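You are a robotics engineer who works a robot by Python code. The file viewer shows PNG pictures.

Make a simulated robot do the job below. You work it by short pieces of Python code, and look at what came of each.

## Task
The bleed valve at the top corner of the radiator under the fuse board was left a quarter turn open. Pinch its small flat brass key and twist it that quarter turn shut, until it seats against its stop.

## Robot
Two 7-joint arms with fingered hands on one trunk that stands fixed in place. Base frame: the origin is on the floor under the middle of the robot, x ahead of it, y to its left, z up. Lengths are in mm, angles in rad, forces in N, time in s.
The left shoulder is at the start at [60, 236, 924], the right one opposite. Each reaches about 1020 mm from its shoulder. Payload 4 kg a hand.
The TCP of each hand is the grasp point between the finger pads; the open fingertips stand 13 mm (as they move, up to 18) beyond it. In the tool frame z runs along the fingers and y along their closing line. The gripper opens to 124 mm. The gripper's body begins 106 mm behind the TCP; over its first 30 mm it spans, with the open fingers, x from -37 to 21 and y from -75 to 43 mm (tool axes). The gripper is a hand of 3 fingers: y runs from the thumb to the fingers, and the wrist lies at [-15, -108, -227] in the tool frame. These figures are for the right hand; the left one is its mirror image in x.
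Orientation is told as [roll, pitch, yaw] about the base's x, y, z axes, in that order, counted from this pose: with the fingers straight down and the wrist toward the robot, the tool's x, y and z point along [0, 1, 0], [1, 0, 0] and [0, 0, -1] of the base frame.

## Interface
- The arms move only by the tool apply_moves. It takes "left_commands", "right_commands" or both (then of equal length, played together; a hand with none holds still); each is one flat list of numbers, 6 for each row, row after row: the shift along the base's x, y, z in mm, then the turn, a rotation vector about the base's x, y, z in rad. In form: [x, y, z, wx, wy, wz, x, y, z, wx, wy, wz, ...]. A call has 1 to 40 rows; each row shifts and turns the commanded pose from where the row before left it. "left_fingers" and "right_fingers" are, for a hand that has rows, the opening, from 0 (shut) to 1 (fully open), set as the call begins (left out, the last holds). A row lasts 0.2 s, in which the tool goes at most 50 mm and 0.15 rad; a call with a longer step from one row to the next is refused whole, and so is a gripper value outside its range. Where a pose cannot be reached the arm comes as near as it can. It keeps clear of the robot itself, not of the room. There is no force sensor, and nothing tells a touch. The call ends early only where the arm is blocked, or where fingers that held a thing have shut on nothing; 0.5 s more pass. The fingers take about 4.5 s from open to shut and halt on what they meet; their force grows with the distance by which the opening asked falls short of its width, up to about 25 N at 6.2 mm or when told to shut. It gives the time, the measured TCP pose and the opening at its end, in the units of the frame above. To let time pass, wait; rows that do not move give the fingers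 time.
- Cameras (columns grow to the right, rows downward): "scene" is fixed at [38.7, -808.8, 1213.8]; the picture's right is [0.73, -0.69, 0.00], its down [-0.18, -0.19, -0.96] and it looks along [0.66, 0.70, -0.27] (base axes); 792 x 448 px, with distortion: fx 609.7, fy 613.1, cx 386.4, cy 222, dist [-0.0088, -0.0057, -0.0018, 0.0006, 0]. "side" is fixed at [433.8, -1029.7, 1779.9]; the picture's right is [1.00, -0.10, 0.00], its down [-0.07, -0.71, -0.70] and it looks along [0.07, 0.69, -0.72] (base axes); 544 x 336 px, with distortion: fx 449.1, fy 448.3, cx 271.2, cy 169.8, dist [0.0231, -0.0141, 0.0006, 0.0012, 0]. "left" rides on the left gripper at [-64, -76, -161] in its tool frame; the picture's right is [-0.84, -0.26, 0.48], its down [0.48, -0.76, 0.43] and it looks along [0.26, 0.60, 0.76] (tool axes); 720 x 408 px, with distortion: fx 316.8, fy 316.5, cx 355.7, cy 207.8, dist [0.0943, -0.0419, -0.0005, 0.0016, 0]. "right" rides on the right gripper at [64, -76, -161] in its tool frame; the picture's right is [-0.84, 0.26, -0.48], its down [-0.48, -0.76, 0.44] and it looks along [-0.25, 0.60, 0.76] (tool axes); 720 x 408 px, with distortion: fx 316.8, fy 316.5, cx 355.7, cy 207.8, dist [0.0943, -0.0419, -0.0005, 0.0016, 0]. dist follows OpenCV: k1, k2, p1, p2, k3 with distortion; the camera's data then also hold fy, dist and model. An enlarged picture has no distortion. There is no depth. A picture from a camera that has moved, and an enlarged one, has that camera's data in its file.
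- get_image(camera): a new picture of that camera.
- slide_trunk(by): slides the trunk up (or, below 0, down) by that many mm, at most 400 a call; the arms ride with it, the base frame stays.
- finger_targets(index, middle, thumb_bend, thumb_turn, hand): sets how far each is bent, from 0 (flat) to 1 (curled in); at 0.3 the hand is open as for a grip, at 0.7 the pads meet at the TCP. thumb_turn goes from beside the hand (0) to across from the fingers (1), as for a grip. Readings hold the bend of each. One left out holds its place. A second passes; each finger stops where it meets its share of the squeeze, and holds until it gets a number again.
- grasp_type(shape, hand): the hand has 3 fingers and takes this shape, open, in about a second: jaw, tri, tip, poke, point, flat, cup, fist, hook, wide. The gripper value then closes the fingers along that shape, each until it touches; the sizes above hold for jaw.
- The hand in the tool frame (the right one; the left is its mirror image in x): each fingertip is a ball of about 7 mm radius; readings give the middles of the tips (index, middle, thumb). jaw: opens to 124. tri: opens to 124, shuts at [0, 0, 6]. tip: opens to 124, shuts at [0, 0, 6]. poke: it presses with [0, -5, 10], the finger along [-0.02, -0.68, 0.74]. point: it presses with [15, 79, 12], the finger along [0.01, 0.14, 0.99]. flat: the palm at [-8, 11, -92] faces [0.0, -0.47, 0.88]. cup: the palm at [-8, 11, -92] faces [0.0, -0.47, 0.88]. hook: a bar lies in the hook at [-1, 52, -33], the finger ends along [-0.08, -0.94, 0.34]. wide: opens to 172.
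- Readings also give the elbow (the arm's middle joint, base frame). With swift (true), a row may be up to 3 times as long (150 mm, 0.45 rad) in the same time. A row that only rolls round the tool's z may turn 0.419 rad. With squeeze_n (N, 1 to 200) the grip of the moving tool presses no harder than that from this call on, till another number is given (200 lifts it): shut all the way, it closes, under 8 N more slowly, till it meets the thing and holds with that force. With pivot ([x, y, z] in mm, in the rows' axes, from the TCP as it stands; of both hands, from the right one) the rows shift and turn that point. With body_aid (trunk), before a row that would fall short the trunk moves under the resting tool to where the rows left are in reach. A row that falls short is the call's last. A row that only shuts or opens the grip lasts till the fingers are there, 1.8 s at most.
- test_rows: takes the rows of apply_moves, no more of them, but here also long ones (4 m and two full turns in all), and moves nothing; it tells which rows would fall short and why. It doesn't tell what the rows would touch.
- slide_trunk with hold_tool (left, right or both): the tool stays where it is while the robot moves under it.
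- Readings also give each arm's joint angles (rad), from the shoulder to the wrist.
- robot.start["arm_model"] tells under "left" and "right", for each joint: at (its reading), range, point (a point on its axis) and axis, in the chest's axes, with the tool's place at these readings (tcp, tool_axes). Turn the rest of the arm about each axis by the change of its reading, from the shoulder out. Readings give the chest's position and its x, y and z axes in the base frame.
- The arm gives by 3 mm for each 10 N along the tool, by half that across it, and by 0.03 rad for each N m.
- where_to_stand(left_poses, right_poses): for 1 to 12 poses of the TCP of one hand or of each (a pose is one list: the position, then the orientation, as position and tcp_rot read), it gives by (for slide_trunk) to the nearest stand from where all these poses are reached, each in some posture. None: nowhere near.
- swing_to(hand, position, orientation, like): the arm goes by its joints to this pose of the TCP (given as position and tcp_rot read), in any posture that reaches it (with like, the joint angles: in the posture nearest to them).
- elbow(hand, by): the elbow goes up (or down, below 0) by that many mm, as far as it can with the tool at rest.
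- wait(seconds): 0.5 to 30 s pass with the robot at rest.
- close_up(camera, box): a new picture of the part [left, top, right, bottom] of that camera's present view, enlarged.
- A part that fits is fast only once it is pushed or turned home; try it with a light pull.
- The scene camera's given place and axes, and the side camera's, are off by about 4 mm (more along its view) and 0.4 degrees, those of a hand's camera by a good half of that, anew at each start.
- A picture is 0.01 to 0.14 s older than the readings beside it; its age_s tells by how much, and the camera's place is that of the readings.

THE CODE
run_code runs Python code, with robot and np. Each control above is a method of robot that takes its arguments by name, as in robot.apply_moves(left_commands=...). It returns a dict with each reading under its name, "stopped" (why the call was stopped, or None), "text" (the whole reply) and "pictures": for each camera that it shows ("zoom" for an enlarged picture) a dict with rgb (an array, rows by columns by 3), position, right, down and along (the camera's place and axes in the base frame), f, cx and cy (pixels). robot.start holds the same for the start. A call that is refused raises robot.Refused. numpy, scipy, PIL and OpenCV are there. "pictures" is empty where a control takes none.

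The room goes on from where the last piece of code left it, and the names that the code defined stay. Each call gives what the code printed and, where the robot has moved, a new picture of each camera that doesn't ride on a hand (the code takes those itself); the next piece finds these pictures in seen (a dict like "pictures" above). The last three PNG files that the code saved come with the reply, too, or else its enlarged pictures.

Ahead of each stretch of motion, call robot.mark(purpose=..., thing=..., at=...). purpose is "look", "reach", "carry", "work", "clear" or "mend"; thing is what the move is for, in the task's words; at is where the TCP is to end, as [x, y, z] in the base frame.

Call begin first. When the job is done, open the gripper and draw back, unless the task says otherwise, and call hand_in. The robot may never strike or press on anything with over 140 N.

Request:
begin()

```text
The code runs in /workdir/runs/start0.
clock: 0.0
left_position: [599.3, 50.4, 1012.1]
left_tcp_rot: [-0.001, 0.001, 0.0]
left_finger_gap: 123.7
left_shape: jaw
left_bend: [0.3, 0.3, 0.3, 0.98]
left_fingertips: [[-8.1, 69.0, 4.7], [8.9, 69.2, 4.3], [0.1, -68.6, 1.8]]
left_joint angles: [-0.524, 0.302, 0.04, 1.73, -0.84, 0.853, 0.93]
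left_elbow: [194.9, 287.9, 1299.4]
right_position: [466.6, -549.9, 1006.8]
right_tcp_rot: [-0.001, 0.001, 0.001]
right_finger_gap: 123.6
right_shape: jaw
right_bend: [0.3, 0.3, 0.3, 0.98]
right_fingertips: [[8.4, 68.7, 5.0], [-8.5, 68.8, 4.9], [0.3, -69.0, 1.2]]
right_joint angles: [0.74, -0.134, 0.124, 1.796, 0.199, 0.773, -0.82]
right_elbow: [53.8, -359.3, 1304.9]
trunk travel left (down, up): [-287.0, 303.0]
chest position: [1.2, -1.1, 923.3]
chest axes: [[1.0, 0.0, -0.0013], [0.0, 1.0, 0.0008], [0.0013, -0.0008, 1.0]]
at 0 s; pictures: scene, side
```

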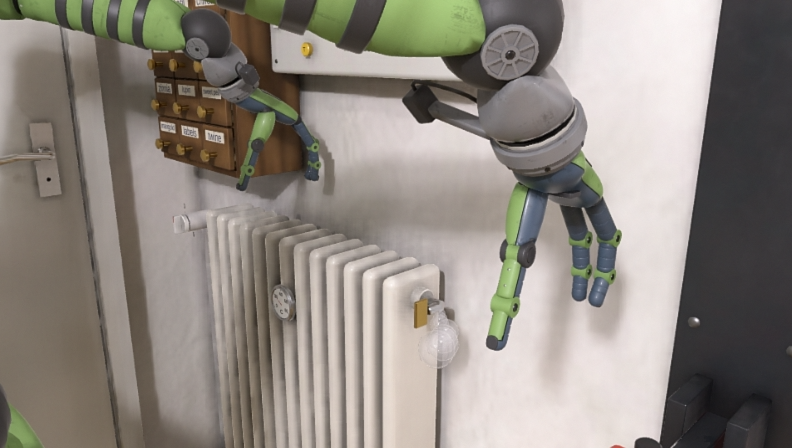

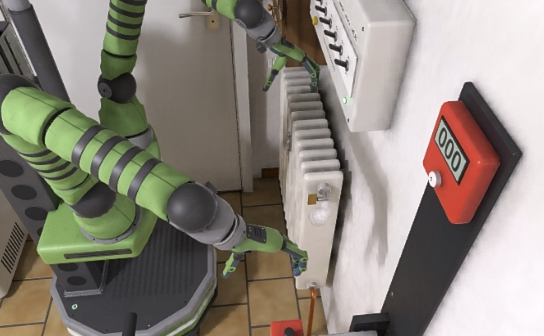

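```python
from PIL import Image
print(robot.start.keys())
a=robot.close_up(camera="scene",box=[385,270,485,380])
print(a['text'])
b=robot.close_up(camera="side",box=[290,170,350,235])
print(b['text'])
for k,v in a['pictures'].items(): print(k,{kk:(vv if kk!='rgb' else vv.shape) for kk,vv in v.items()})
for k,v in b['pictures'].items(): print(k,{kk:(vv if kk!='rgb' else vv.shape) for kk,vv in v.items()})
print(robot.start['arm_model'])
```

```text
dict_keys(['stopped', 'text', 'clock', 'left_position', 'left_tcp_rot', 'left_finger_gap', 'left_shape', 'left_bend', 'left_fingertips', 'left_joint angles', 'left_elbow', 'right_position', 'right_tcp_rot', 'right_finger_gap', 'right_shape', 'right_bend', 'right_fingertips', 'right_joint angles', 'right_elbow', 'trunk travel left (down, up)', 'chest position', 'chest axes', 'pictures', 'arm_model'])
4.08 times; it has an f, cx and cy of its own
5.12 times; it has an f, cx and cy of its own
zoom {'position': array([  38.7, -808.8, 1213.8]), 'right': array([ 0.7257, -0.688 ,  0.    ]), 'down': array([-0.1843, -0.1944, -0.9634]), 'along': array([ 0.6628,  0.6992, -0.2679]), 'f': 2485.4, 'cx': 197.7, 'cy': -194.8, 'age_s': 0.038, 'rgb': (447, 792, 3)}
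zoom {'position': array([  433.8, -1029.7,  1779.9]), 'right': array([ 0.9953, -0.0971,  0.    ]), 'down': array([-0.0696, -0.7136, -0.6971]), 'along': array([ 0.0677,  0.6938, -0.717 ]), 'f': 2297.4, 'cx': 22.5, 'cy': -0.9, 'age_s': 0.015, 'rgb': (333, 544, 3)}
{'left': {'at': [-0.5236, 0.30264, 0.03927, 1.72945, -0.83898, 0.85434, 0.92974], 'range': [[-2.25147, 2.25147], [-1.46608, 2.05949], [-2.56563, 2.56563], [0.03491, 2.56563], [-2.86234, 2.86234], [-2.00713, 2.00713], [-3.00197, 3.00197]], 'point': [[59.0, 177.2, -161.4], [58.8, 236.3, 0.2], [89.5, 258.8, 113.2], [192.6, 288.3, 373.0], [297.4, 220.1, 379.2], [488.3, 67.4, 315.7], [530.5, 67.4, 259.9]], 'axis': [[-0.0012, 0.3437, 0.9391], [0.5004, 0.8133, -0.297], [-0.2569, -0.1881, -0.948], [0.5325, 0.791, -0.3013], [-0.7558, 0.6046, 0.2515], [0.6393, 0.5984, 0.4829], [-0.6031, 0.0006, 0.7977]], 'slides': [False, False, False, False, False, False, False], 'tcp': [596.3, 52.1, 89.2], 'tool_axes': [[0.0, 1.0, -0.0008], [1.0, 0.0, 0.0016], [0.0016, -0.0008, -1.0]]}, 'right': {'at': [0.73985, -0.13352, 0.12357, 1.79664, 0.19862, 0.77231, -0.821], 'range': [[-2.25147, 2.25147], [-1.46608, 2.05949], [-2.56563, 2.56563], [0.03491, 2.56563], [-2.86234, 2.86234], [-2.00713, 2.00713], [-3.00197, 3.00197]], 'point': [[59.0, -176.0, -161.1], [58.8, -234.8, 0.6], [46.9, -265.2, 115.3], [51.0, -359.0, 380.2], [150.8, -434.6, 382.6], [355.7, -563.7, 310.9], [397.9, -563.7, 255.0]], 'axis': [[0.0012, 0.3421, -0.9397], [0.6739, 0.694, 0.2535], [-0.0996, -0.2547, 0.9619], [0.5786, 0.7717, 0.2642], [0.8113, -0.511, -0.2842], [0.5838, 0.6818, 0.4408], [0.6031, -0.0006, -0.7977]], 'slides': [False, False, False, False, False, False, False], 'tcp': [463.6, -548.7, 84.3], 'tool_axes': [[0.0001, 1.0, -0.0008], [1.0, -0.0001, 0.0016], [0.0016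, -0.0008, -1.0]]}}
at 0 s; pictures: 002_zoom.png, 003_zoom.png
```

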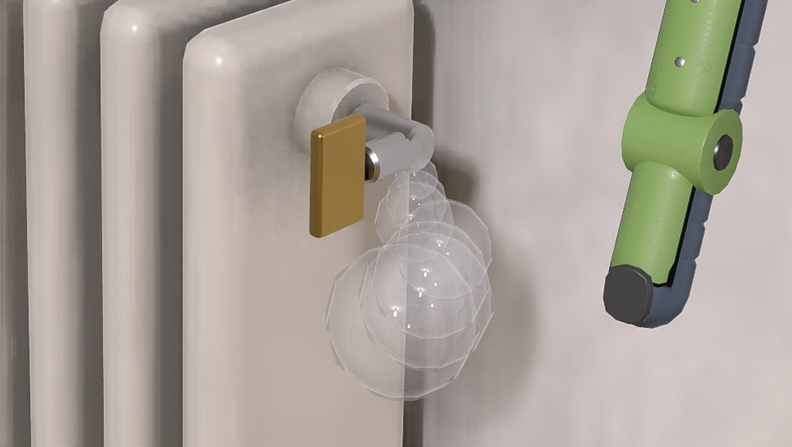

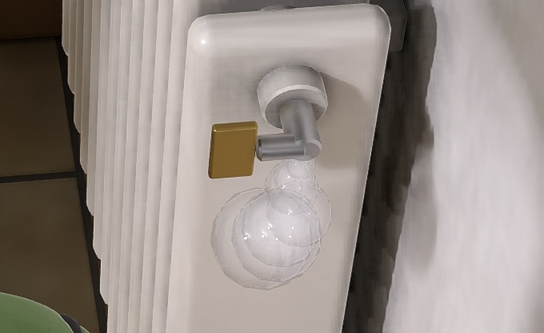

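```python
A=robot.close_up(camera="scene",box=[400,285,460,335])['pictures']['zoom']
B=robot.close_up(camera="side",box=[298,178,342,212])['pictures']['zoom']
R0=robot.get_image(camera="right")['pictures']['right']
def sv(p,n,s=1):
    im=Image.fromarray(p['rgb'])
    if s!=1: im=im.resize((im.width*s,im.height*s),Image.LANCZOS)
    im.save(n)
sv(A,'A.png',2);sv(B,'B.png',2);sv(R0,'R0.png',2)
for v in (A,B,R0): print({kk:(vv if kk!='rgb' else vv.shape) for kk,vv in v.items()})
```

```text
{'position': array([  38.7, -808.8, 1213.8]), 'right': array([ 0.7257, -0.688 ,  0.    ]), 'down': array([-0.1843, -0.1944, -0.9634]), 'along': array([ 0.6628,  0.6992, -0.2679]), 'f': 5468.6, 'cx': 4.8, 'cy': -562.2, 'age_s': 0.038, 'rgb': (447, 792, 3)}
{'position': array([  433.8, -1029.7,  1779.9]), 'right': array([ 0.9953, -0.0971,  0.    ]), 'down': array([-0.0696, -0.7136, -0.6971]), 'along': array([ 0.0677,  0.6938, -0.717 ]), 'f': 4385.4, 'cx': -204.2, 'cy': -79.9, 'age_s': 0.015, 'rgb': (333, 544, 3)}
{'position': array([ 389.8, -486.3, 1167.5]), 'right': array([ 0.2583, -0.8368,  0.4827]), 'down': array([-0.7602, -0.4844, -0.4328]), 'along': array([ 0.596 , -0.2552, -0.7613]), 'f': 316.8, 'cx': 355.7, 'cy': 207.8, 'fy': 316.5, 'dist': array([ 0.0943, -0.0419, -0.0005,  0.0016,  0.    ]), 'model': 'radial', 'age_s': 0.047, 'rgb': (408, 720, 3)}
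at 0 s; pictures: A.png, B.png, R0.png
```

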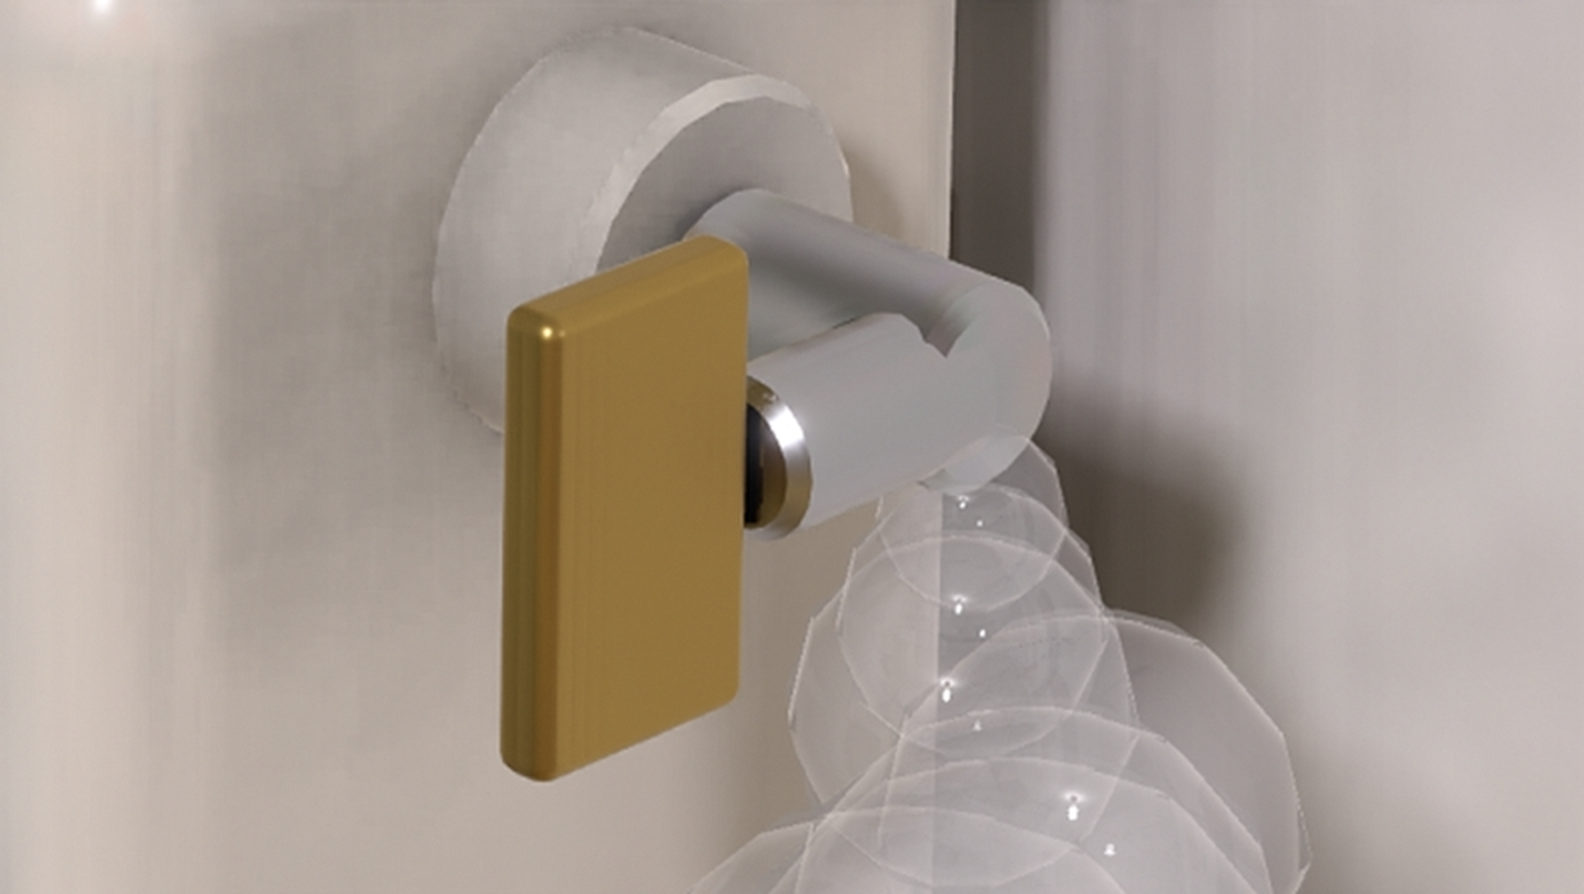

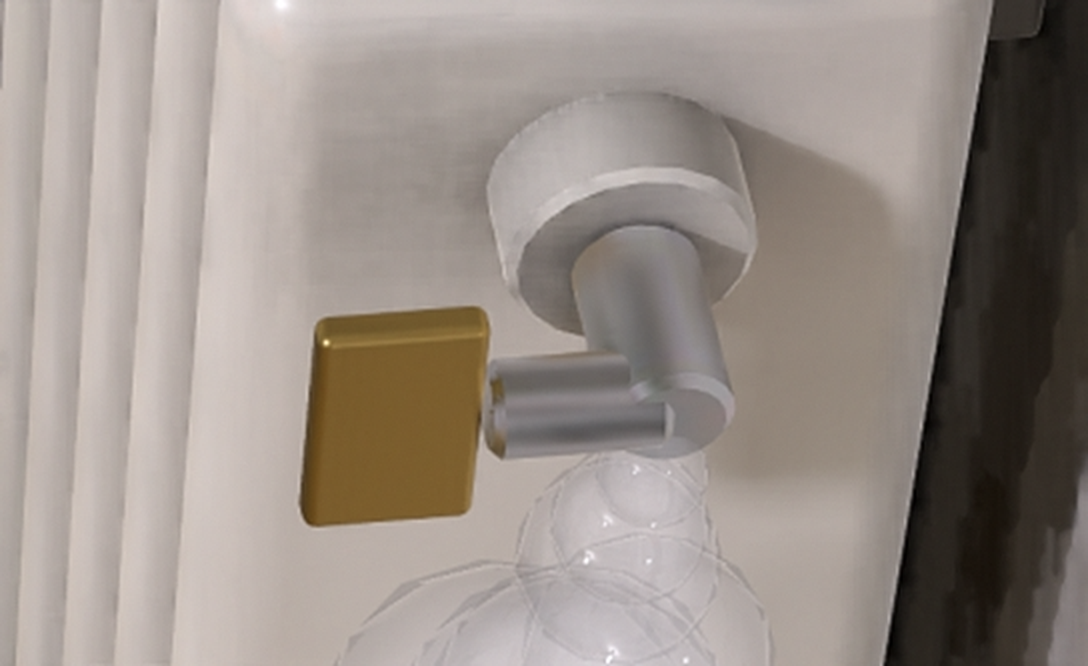

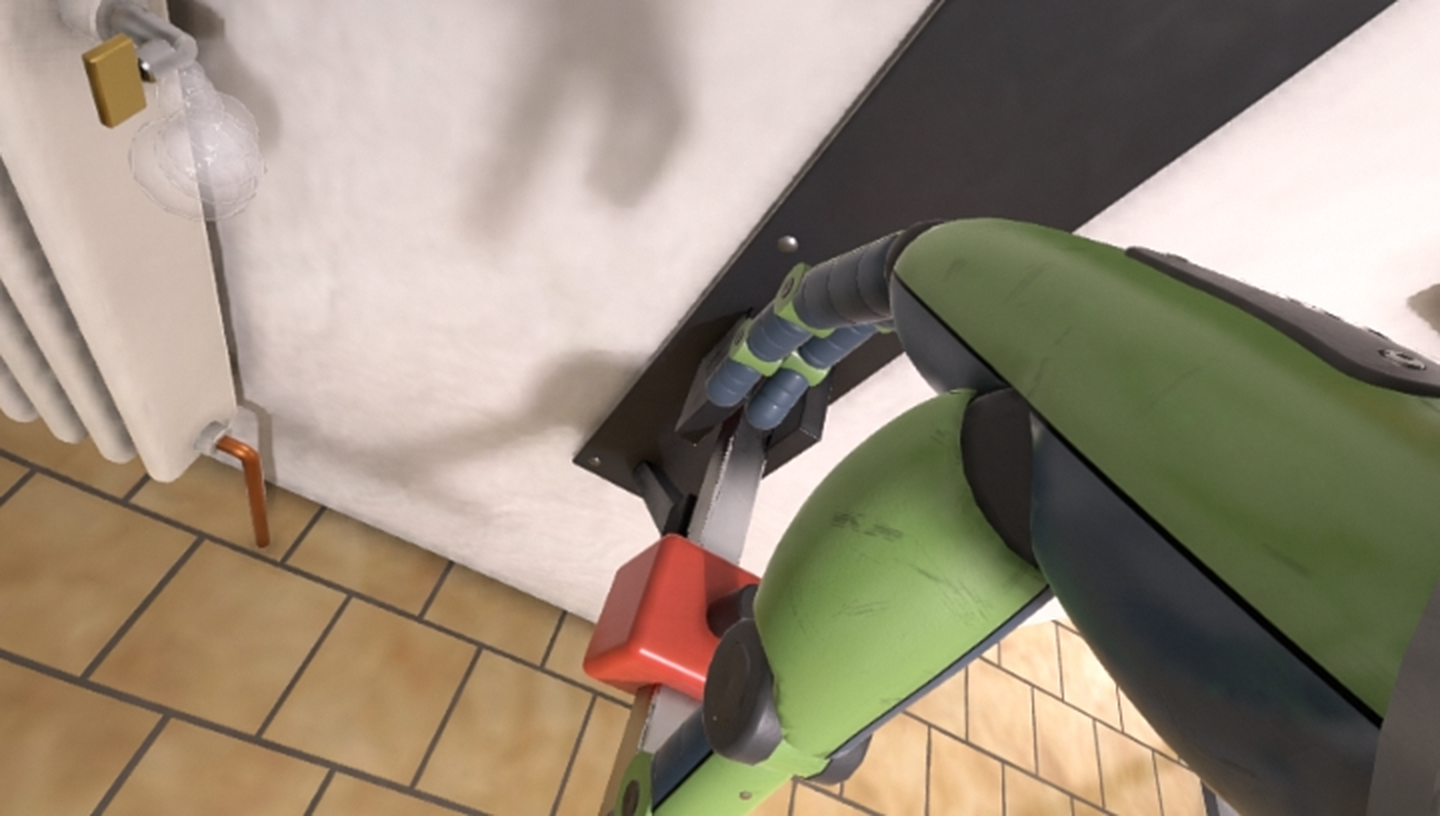

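```python
C=robot.close_up(camera="right",box=[10,0,130,75])['pictures']['zoom']
sv(C,'C.png',2)
L0=robot.get_image(camera="left")['pictures']['left']
sv(L0,'L0.png',2)
print({kk:(vv if kk!='rgb' else vv.shape) for kk,vv in C.items()})
def ray(p,u,v,s=1):
    u=(u+.5)/s-.5; v=(v+.5)/s-.5
    d=p['right']*(u-p['cx'])/p['f']+p['down']*(v-p['cy'])/p['f']+p['along']
    return np.array(p['position'],float),d/np.linalg.norm(d)
def tri(rs):
    M=np.zeros((3,3));b=np.zeros(3)
    for o,d in rs:
        P=np.eye(3)-np.outer(d,d);M+=P;b+=P@o
    x=np.linalg.solve(M,b)
    return x,[round(float(np.linalg.norm(np.cross(x-o,d))),2) for o,d in rs]
np.set_printoptions(precision=3,suppress=True)
for n,pa,pb in [('top front',(552,332),(326,343)),('top back',(746,258),(487,328)),('bot front',(548,778),(314,524)),('bot back',(738,698),(470,511)),('elbow cap',(995,380),(683,415))]:
    print(n,tri([ray(A,*pa,2),ray(B,*pb,2)]))
```

```text
{'position': array([ 389.8, -486.3, 1167.5]), 'right': array([ 0.2583, -0.8368,  0.4827]), 'down': array([-0.7602, -0.4844, -0.4328]), 'along': array([ 0.596 , -0.2552, -0.7613]), 'f': 1801.4, 'cx': 1915.9, 'cy': 1130.5, 'age_s': 0.047, 'rgb': (411, 720, 3)}
top front (array([ 609.305, -265.296,  879.314]), [2.29, 2.29])
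top back (array([ 631.551, -264.884,  879.11 ]), [2.53, 2.53])
bot front (array([ 609.794, -265.326,  841.329]), [2.08, 2.08])
bot back (array([ 631.757, -265.111,  841.133]), [2.21, 2.21])
elbow cap (array([ 659.532, -267.171,  860.892]), [2.19, 2.19])
at 0 s; pictures: C.png, L0.png
```

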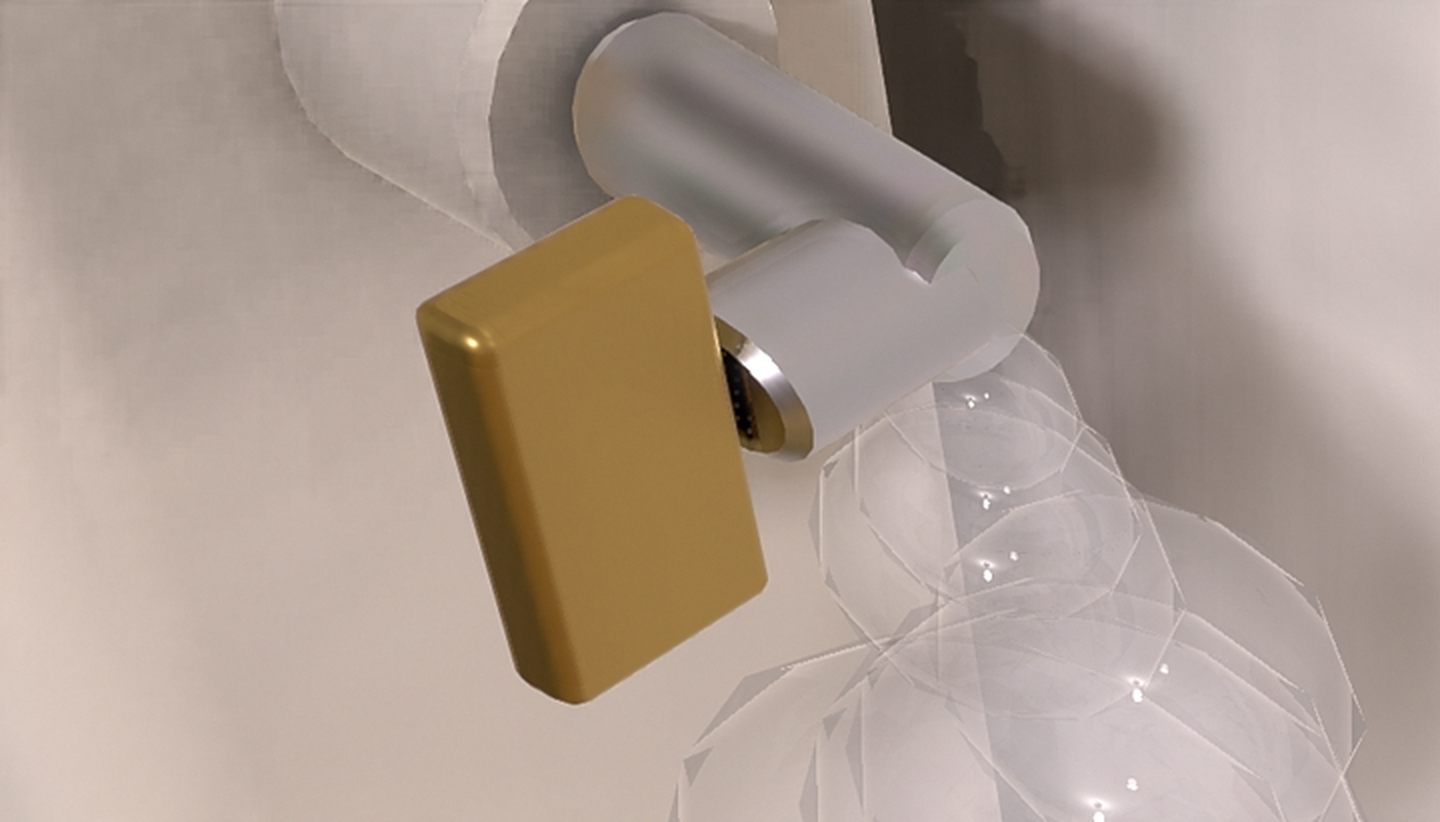

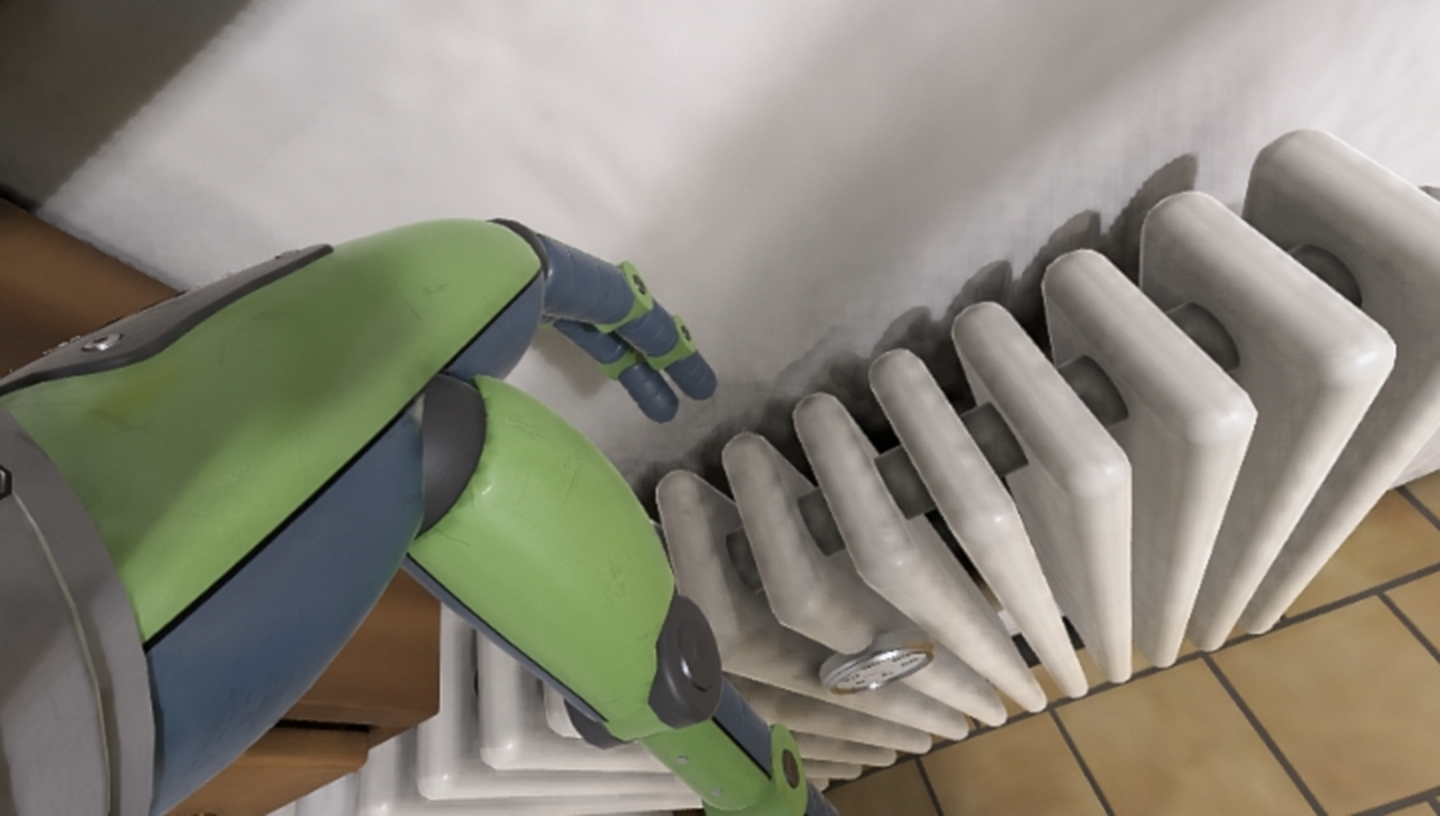

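```python
pts={'top front':((552,332),(326,343),(480,347)),'top back':((746,258),(487,328),(694,238)),'bot front':((548,778),(314,524),(582,701)),'bot back':((738,698),(470,511),(766,585)),'elbow cap':((995,380),(683,415),(975,288))}
for n,(pa,pb,pc) in pts.items():
    print(n,tri([ray(A,*pa,2),ray(B,*pb,2),ray(C,*pc,2)]),tri([ray(A,*pa,2),ray(C,*pc,2)]),tri([ray(B,*pb,2),ray(C,*pc,2)]))
a1=a['pictures']['zoom'];b1=b['pictures']['zoom']
print('corner highlight',tri([ray(a1,219,61),ray(b1,203,42)]))
print('boss face centre',tri([ray(A,722,260,2),ray(B,635,260,2)]))
def proj(p,X):
    d=np.array(X)-p['position']
    z=d@p['along']
    x=d@p['right']/z;y=d@p['down']/z
    if 'dist' in p:
        k1,k2,p1,p2,k3=p['dist'];r2=x*x+y*y
        k=1+k1*r2+k2*r2*r2
        x,y=x*k+2*p1*x*y+p2*(r2+2*x*x),y*k+p1*(r2+2*y*y)+2*p2*x*y
    return np.array([p['cx']+p['f']*x,p['cy']+p.get('fy',p['f'])*y])
H=robot.close_up(camera="scene",box=[465,230,635,365])['pictures']['zoom']
H2=robot.close_up(camera="side",box=[210,215,330,290])['pictures']['zoom']
H3=robot.close_up(camera="scene",box=[220,120,340,200])['pictures']['zoom']
from PIL import ImageDraw
from scipy.spatial.transform import Rotation as Rot
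R00=np.array([[0,1,0],[1,0,0],[0,0,-1.]]).T
def Rof(rpy): return Rot.from_euler('xyz',rpy).as_matrix()@R00
def rpyof(R): return Rot.from_matrix(R@R00.T).as_euler('xyz')
def tips(s,h='right'): return np.array(s[h+'_position'])+np.array(s[h+'_fingertips'])@Rof(s[h+'_tcp_rot']).T
def drawtips(p,T,name,s=2):
    im=Image.fromarray(p['rgb']).resize((p['rgb'].shape[1]*s,p['rgb'].shape[0]*s),Image.LANCZOS);d=ImageDraw.Draw(im)
    for t in T:
        u,v=(proj(p,t)+.5)*s-.5;r=7*p['f']/((t-p['position'])@p['along'])*s
        d.ellipse([u-r,v-r,u+r,v+r],outline='red');print(name,u,v,r)
    im.save(name)
drawtips(H,tips(robot.start),'H.png');drawtips(H2,tips(robot.start),'H2.png');drawtips(H3,tips(robot.start,'left'),'H3.png')
```

```text
top front (array([ 610.683, -261.995,  879.182]), [4.15, 1.93, 4.17]) (array([ 621.747, -252.021,  870.349]), [2.91, 2.91]) (array([ 608.291, -263.277,  883.767]), [2.31, 2.31])
top back (array([ 632.783, -261.876,  878.964]), [4.25, 1.82, 3.78]) (array([ 644.59 , -251.967,  869.875]), [2.77, 2.77]) (array([ 630.478, -262.651,  882.997]), [1.87, 1.87])
bot front (array([ 611.543, -261.597,  840.668]), [3.91, 2.13, 4.19]) (array([ 621.625, -252.605,  831.947]), [2.75, 2.75]) (array([ 609.275, -262.791,  845.239]), [2.53, 2.53])
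bot back (array([ 633.422, -261.41 ,  840.45 ]), [4.07, 2.0, 4.13]) (array([ 644.401, -252.132,  831.332]), [2.82, 2.82]) (array([ 631.278, -261.98 ,  844.303]), [2.4, 2.4])
elbow cap (array([ 661.049, -263.415,  860.294]), [4.21, 1.8, 4.27]) (array([ 674.044, -252.982,  850.599]), [2.95, 2.95]) (array([ 659.175, -263.167,  863.067]), [2.44, 2.44])
corner highlight (array([ 610.41 , -214.004,  891.772]), [2.33, 2.33])
boss face centre (array([ 657.414, -239.674,  863.131]), [1.54, 1.54])
H.png 950.7397248944517 376.63425553443096 49.41475232228141
H.png 1061.2758791215838 408.351830256361 50.451270086046534
H.png 405.1812329153468 662.7037620843554 59.6213424653881
H2.png 791.6862145777418 424.2232122130581 30.897950722869528
H2.png 802.6769119894935 488.6798846955767 31.3068221713401
H2.png 182.96103749186778 498.09352953452833 31.52110505707393
H3.png 1163.7418491256467 609.455830315565 44.928293395913556
H3.png 1099.5379168185968 591.7536234071189 44.432366278053316
H3.png 354.5061310991018 708.418324562221 48.87789651367728
at 0 s; pictures: H.png, H2.png, H3.png
```

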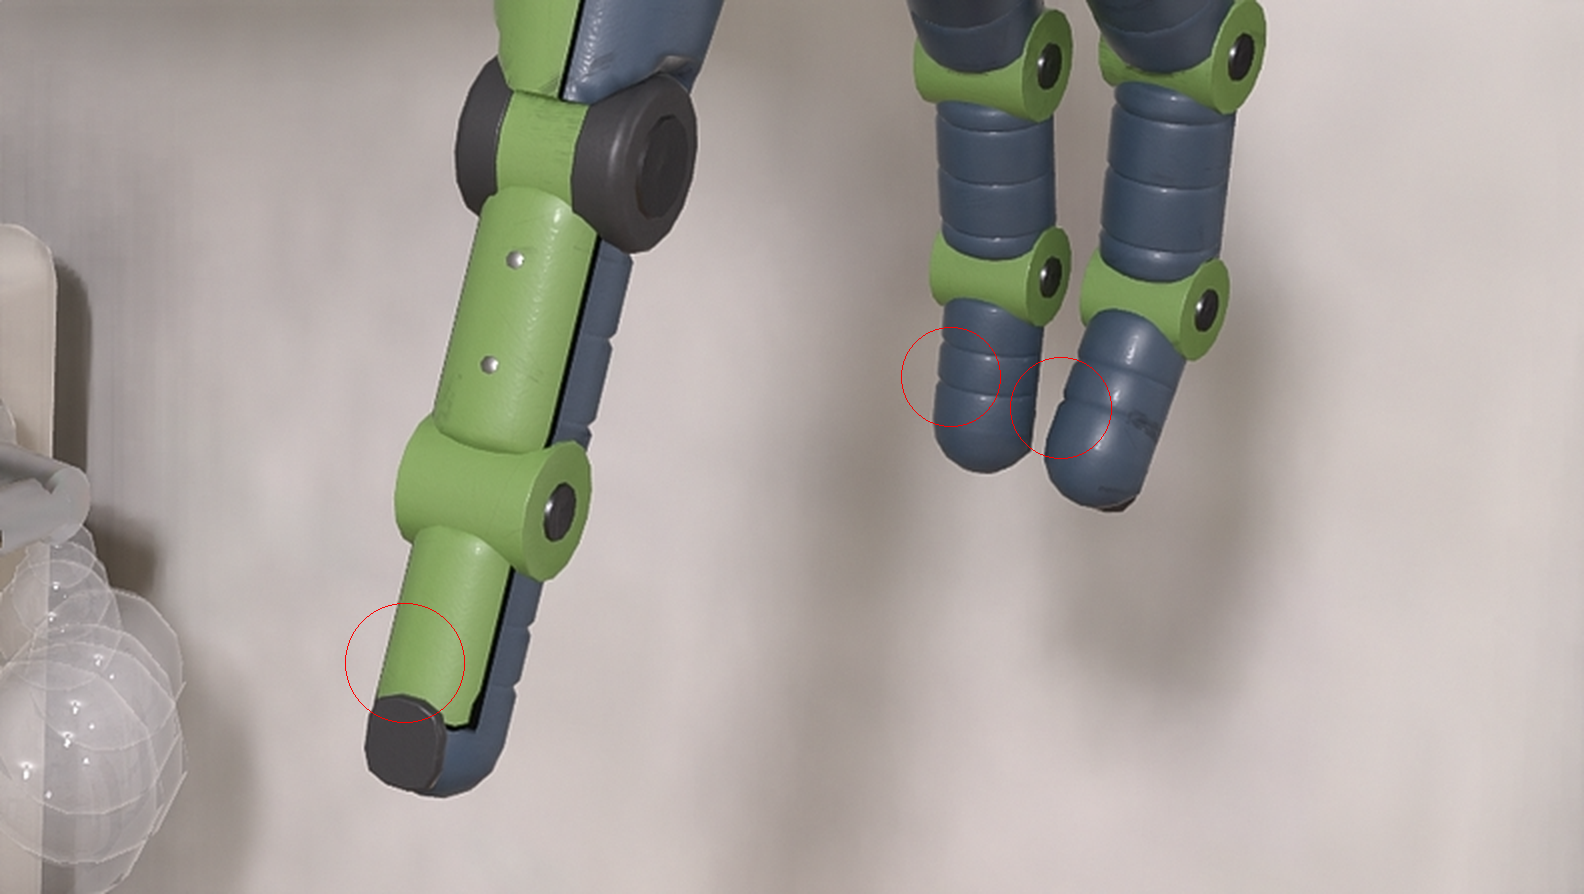

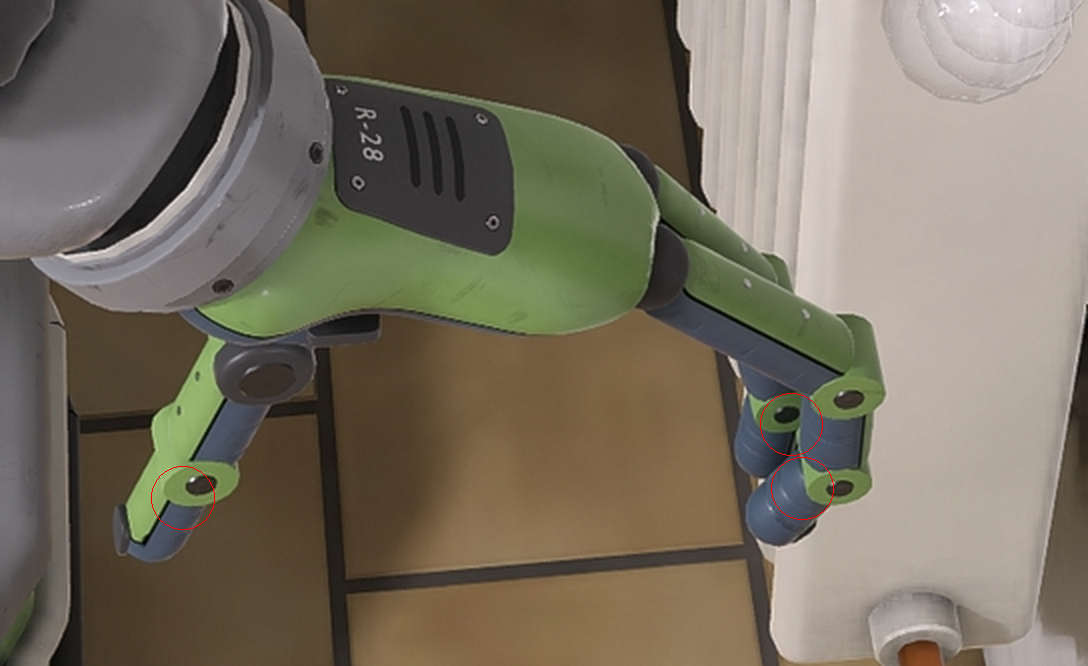

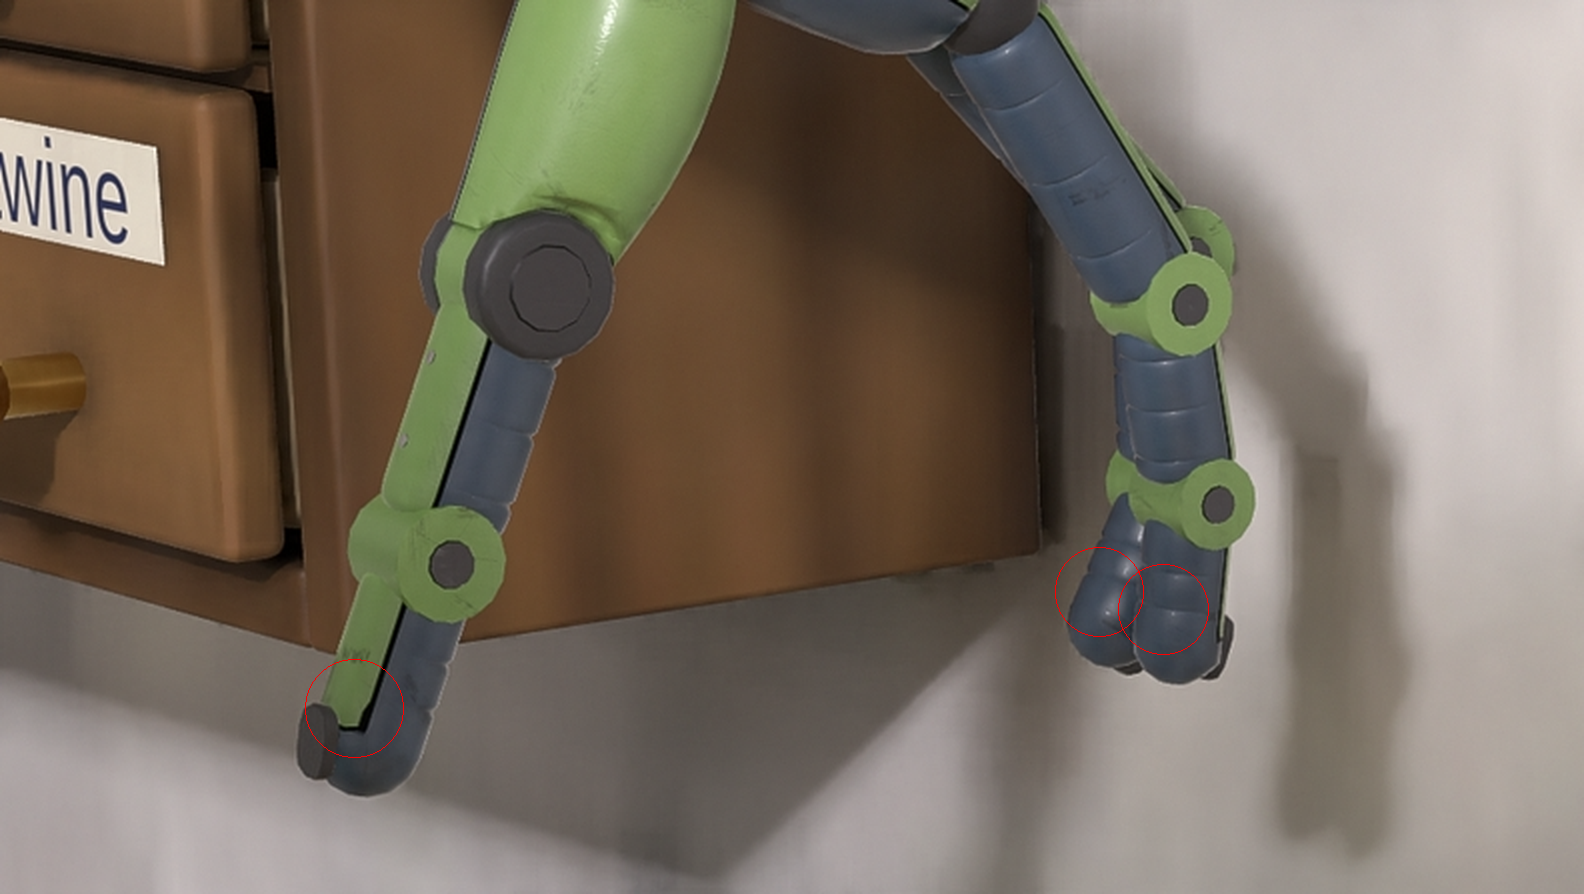

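```python
H4=robot.close_up(camera="right",box=[330,165,430,225])['pictures']['zoom']
H5=robot.close_up(camera="side",box=[250,55,340,110])['pictures']['zoom']
drawtips(H4,tips(robot.start),'H4.png');drawtips(H5,tips(robot.start,'left'),'H5.png')
H6=robot.close_up(camera="side",box=[215,238,315,288])['pictures']['zoom']
drawtips(H6,tips(robot.start),'H6.png',3)
```

```text
H4.png 460.89707241417733 354.5496101343622 134.06238567306485
H4.png 727.0218589843656 510.1152984343862 131.57356142356437
H4.png -306.35336825268496 3448.8264634298152 211.28966181432207
H5.png 791.6597757977356 385.9006975185255 28.917625494265796
H5.png 781.0670274020786 343.7994879005082 28.665917242354226
H5.png 222.4606780655377 388.1423321813653 29.045794054774657
H6.png 1353.4153129827037 495.3831223414773 56.851795500664494
H6.png 1373.638041903043 613.9824946913446 57.60411322500161
H6.png 233.3695340832968 631.3034690206824 57.998390726066276
at 0 s; pictures: H4.png, H5.png, H6.png
```

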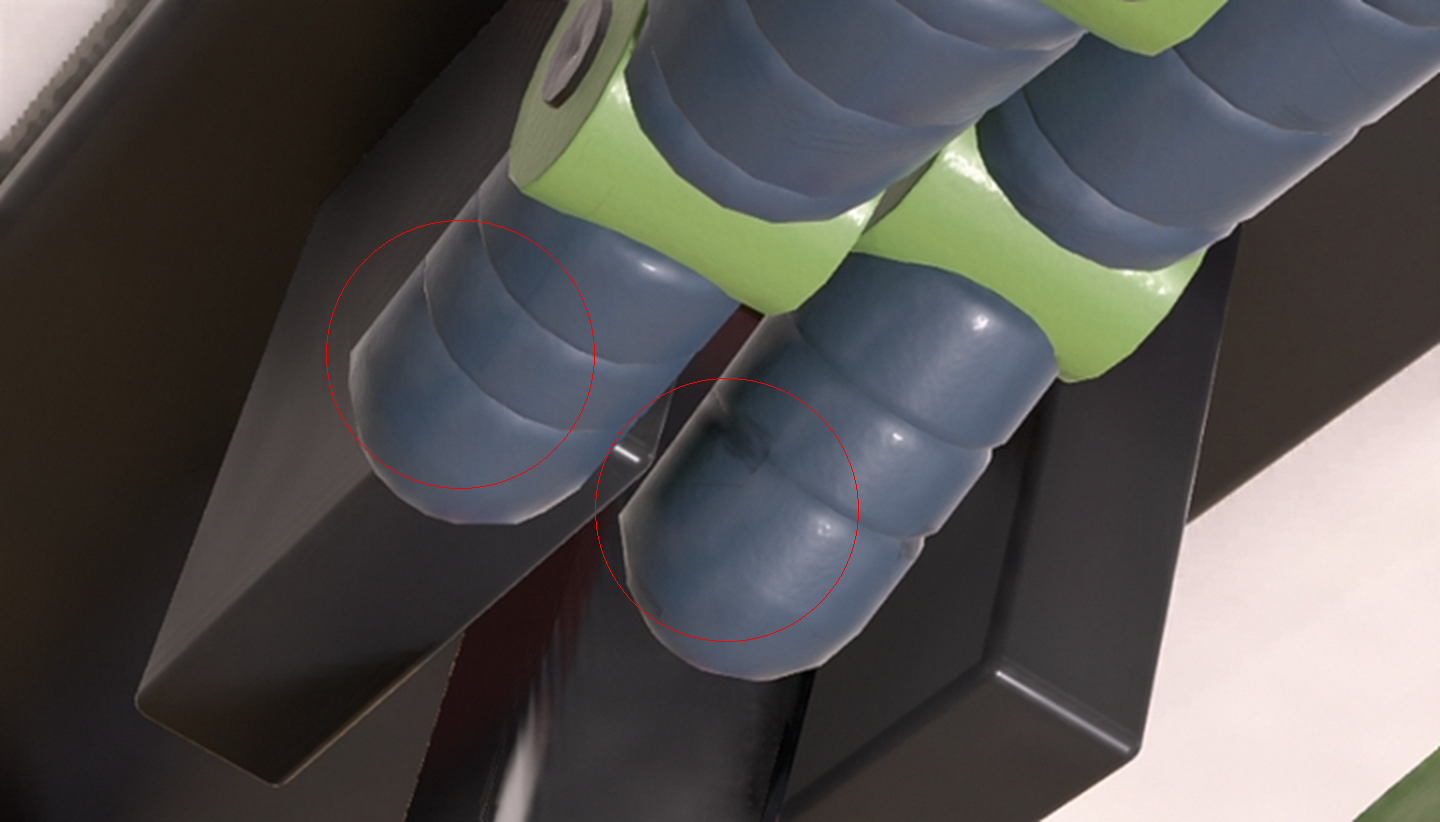

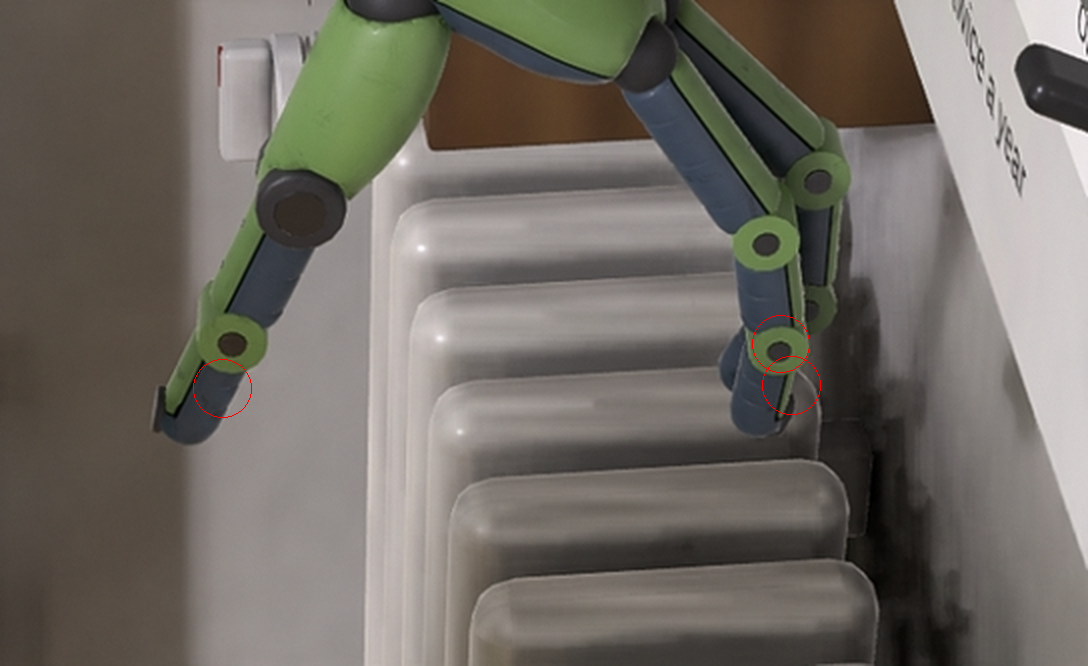

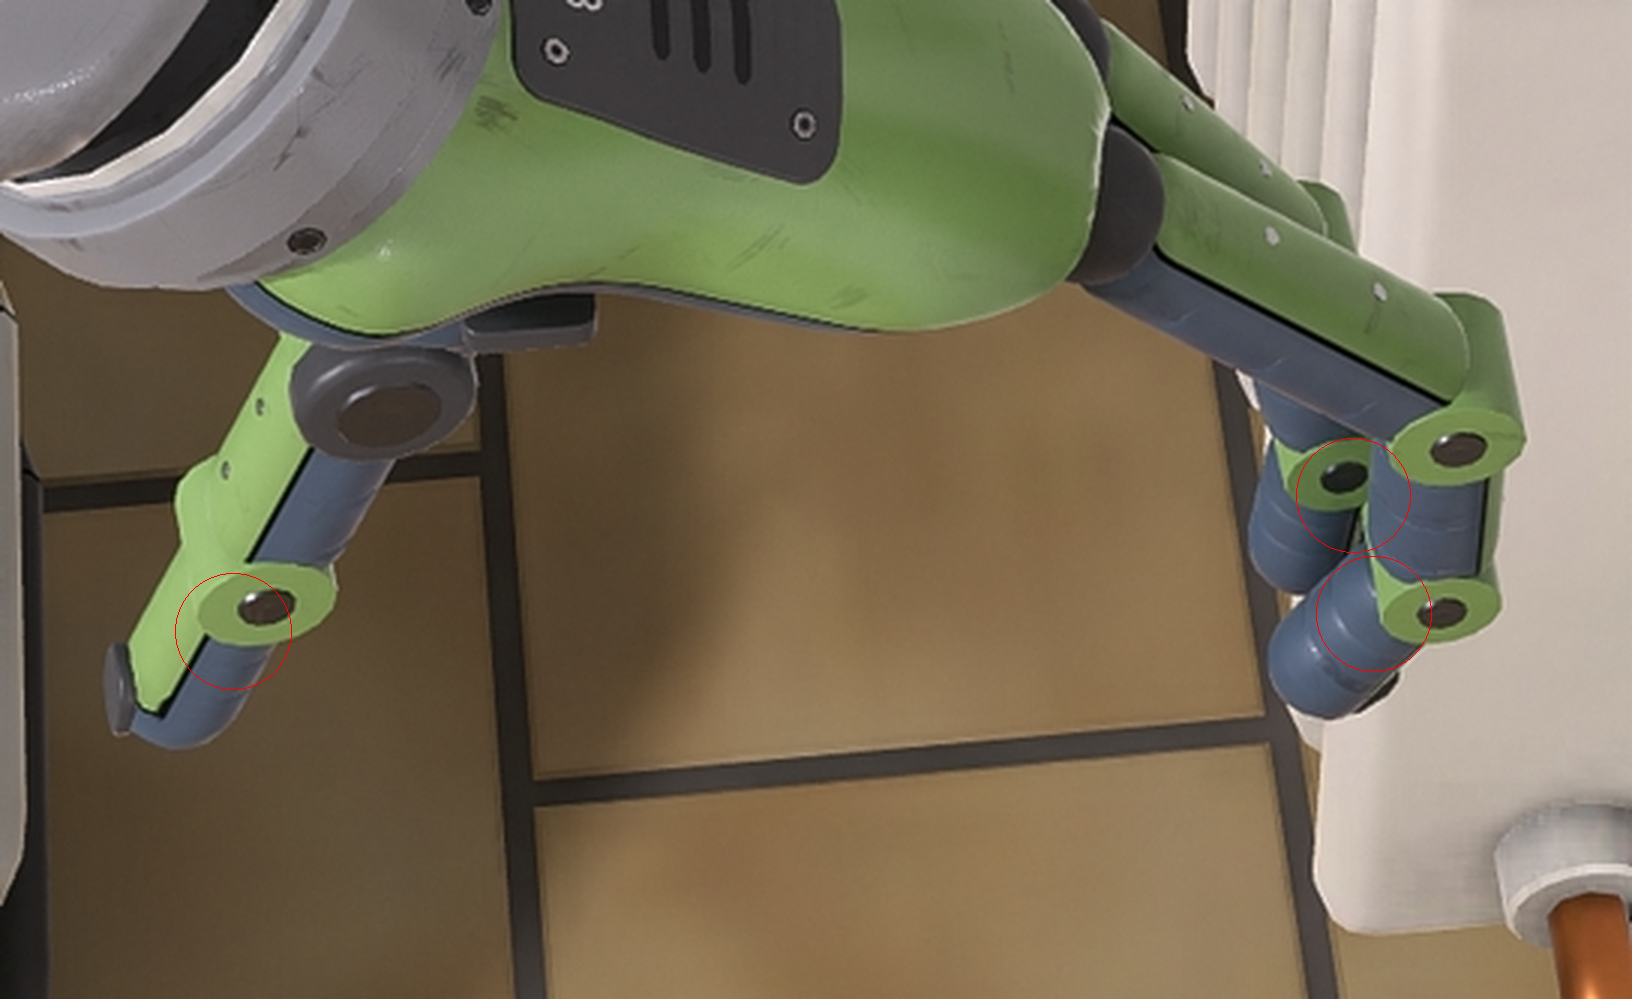

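```python
from scipy.optimize import least_squares
TR=tips(robot.start);TL=tips(robot.start,'left')
known=[] # cam, pic, scale, uv, X
for uv,X in zip([(985,422),(1096,458),(441,738)],TR): known.append(('scene',H,2,uv,X))
for uv,X in zip([(1177,639),(1113,622),(368,747)],TL): known.append(('scene',H3,2,uv,X))
for uv,X in zip([(1304,538),(1326,661),(181,690)],TR): known.append(('side',H6,3,uv,X))
for uv,X in zip([(759,408),(747,367),(189,416)],TL): known.append(('side',H5,2,uv,X))
for uv,X in zip([(484,390),(754,548)],TR[:2]): known.append(('right',H4,2,uv,X))
free={n:[('scene',A,2,pa),('side',B,2,pb),('right',C,2,pc)] for n,(pa,pb,pc) in pts.items()}
cams=['scene','side','right']
def corr(p,e):
    M=np.array([p['right'],p['down'],p['along']]).T
    q=dict(p);q['position']=p['position']+M@e[:3]
    M2=M@Rot.from_rotvec(e[3:]).as_matrix()
    q['right'],q['down'],q['along']=M2.T
    return q
def bundle():
    names=list(free)
    def res(x):
        E={c:x[6*i:6*i+6] for i,c in enumerate(cams)};r=[]
        for c in cams:
            k=.6 if c=='right' else 1
            r+=list(E[c]/(k*np.array([4,4,6,.007,.007,.007])))
        def one(c,p,s,uv,X,sig):
            q=corr(p,E[c]);z=(X-q['position'])@q['along']
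            return list((proj(q,X)-((np.array(uv)+.5)/s-.5))*z/p['f']/sig)
        for c,p,s,uv,X in known: r+=one(c,p,s,uv,X,.4 if c=='right' else .8)
        for i,n in enumerate(names):
            for c,p,s,uv in free[n]: r+=one(c,p,s,uv,x[18+3*i:21+3*i],.7)
        return np.array(r)
    x0=np.concatenate([np.zeros(18)]+[tri([ray(p,*uv,s) for c,p,s,uv in free[n]])[0] for n in names])
    o=least_squares(res,x0,x_scale='jac')
    cov=np.linalg.inv(o.jac.T@o.jac);sd=np.sqrt(np.diag(cov))
    E={c:o.x[6*i:6*i+6] for i,c in enumerate(cams)}
    print(E,o.cost)
    P={n:o.x[18+3*i:21+3*i] for i,n in enumerate(names)}
    for i,n in enumerate(names): print(n,P[n],sd[18+3*i:21+3*i])
    print(o.fun[18:].round(1))
    return E,P
E,P=bundle()
R1=np.array([[0,0,1],[0,-1,0],[1,0,0.]]).T
R2=np.array([[0,0,-1],[0,1,0],[1,0,0.]]).T
p0=np.array(robot.start['right_position']);Rs=Rof(robot.start['right_tcp_rot'])
G=np.array([616,-260,866.])
for Rg in (R1,R2):
    w=Rot.from_matrix(Rg@Rs.T).as_rotvec()
    rows=[*(G-[70,0,0]-p0),*w, 70,0,0,0,0,0, 0,0,0,1.8,0,0, -80,0,0,0,0,0]
    print(w,np.linalg.norm(w),rpyof(Rg));t=robot.test_rows(right_commands=[float(v) for v in rows]);print(t)
```

```text
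{'scene': array([-1.936, -8.39 ,  6.423, -0.003, -0.001,  0.003]), 'side': array([ 4.328, -2.421,  2.792,  0.003,  0.002,  0.003]), 'right': array([-1.31 , -1.677,  2.042,  0.002,  0.001,  0.005])} 8.923606614696512
top front [ 616.666 -255.478  879.385] [1.039 1.352 1.335]
top back [ 638.873 -255.495  879.136] [1.088 1.351 1.347]
bot front [ 617.294 -255.317  841.054] [1.11  1.417 1.521]
bot back [ 639.327 -255.069  840.714] [1.163 1.419 1.535]
elbow cap [ 667.256 -256.898  860.378] [1.19  1.382 1.454]
[ 0.1  0.5  0.4 -0.  -0.3 -1.2  0.4  0.3  0.3  0.  -0.4 -0.   0.4  0.6
  0.1  0.   0.1 -1.  -0.3  0.5  0.2  0.1 -0.3 -0.8 -0.1  0.3 -0.2 -0.1
 -0.2 -0.   0.   0.   0.1 -0.  -0.1 -0.1  0.1  0.8 -0.2 -0.5  0.2  0.
 -0.  -0.1 -0.1  0.1 -0.1  0.  -0.   0.   0.  -0.  -0.4  0.1 -0.1 -0.3
  0.5 -0. ]
[ 1.21 -1.21 -1.21] 2.0961274415873676 [ 1.571  0.    -1.571]
{'stopped': None, 'text': 'right hand would fall short: row 1, 2, 3, 4 (row 1: joint 4 at its end (1 is at the shoulder); short by 159.0 mm and 0.995 rad; the last pose is in reach with the trunk moved by -150.0 mm; with body_aid the robot looks for a place from which the rows are in reach)\nright fingertips at the last pose, as now bent (base frame): [[539.0, -252.0, 797.0], [539.0, -235.0, 801.0], [537.0, -275.0, 933.0]]', 'right hand would fall short': 'row 1, 2, 3, 4 (row 1: joint 4 at its end (1 is at the shoulder); short by 159.0 mm and 0.995 rad; the last pose is in reach with the trunk moved by -150.0 mm; with body_aid the robot looks for a place from which the rows are in reach)', 'right fingertips at the last pose, as now bent (base frame)': [[539.0, -252.0, 797.0], [539.0, -235.0, 801.0], [537.0, -275.0, 933.0]], 'pictures': {}}
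[-1.207 -1.21   1.21 ] 2.093817271223408 [-1.571  0.     1.571]
{'stopped': None, 'text': 'right hand would fall short: row 1, 2 (row 1: joint 4 at its end (1 is at the shoulder); short by 139.0 mm and 0.873 rad; another posture of the arm reaches the last pose; with body_aid the robot looks for a place from which the rows are in reach)\nright fingertips at the last pose, as now bent (base frame): [[539.0, -268.0, 935.0], [539.0, -284.0, 931.0], [537.0, -244.0, 799.0]]', 'right hand would fall short': 'row 1, 2 (row 1: joint 4 at its end (1 is at the shoulder); short by 139.0 mm and 0.873 rad; another posture of the arm reaches the last pose; with body_aid the robot looks for a place from which the rows are in reach)', 'right fingertips at the last pose, as now bent (base frame)': [[539.0, -268.0, 935.0], [539.0, -284.0, 931.0], [537.0, -244.0, 799.0]], 'pictures': {}}
at 0 s; pictures: scene, side
```

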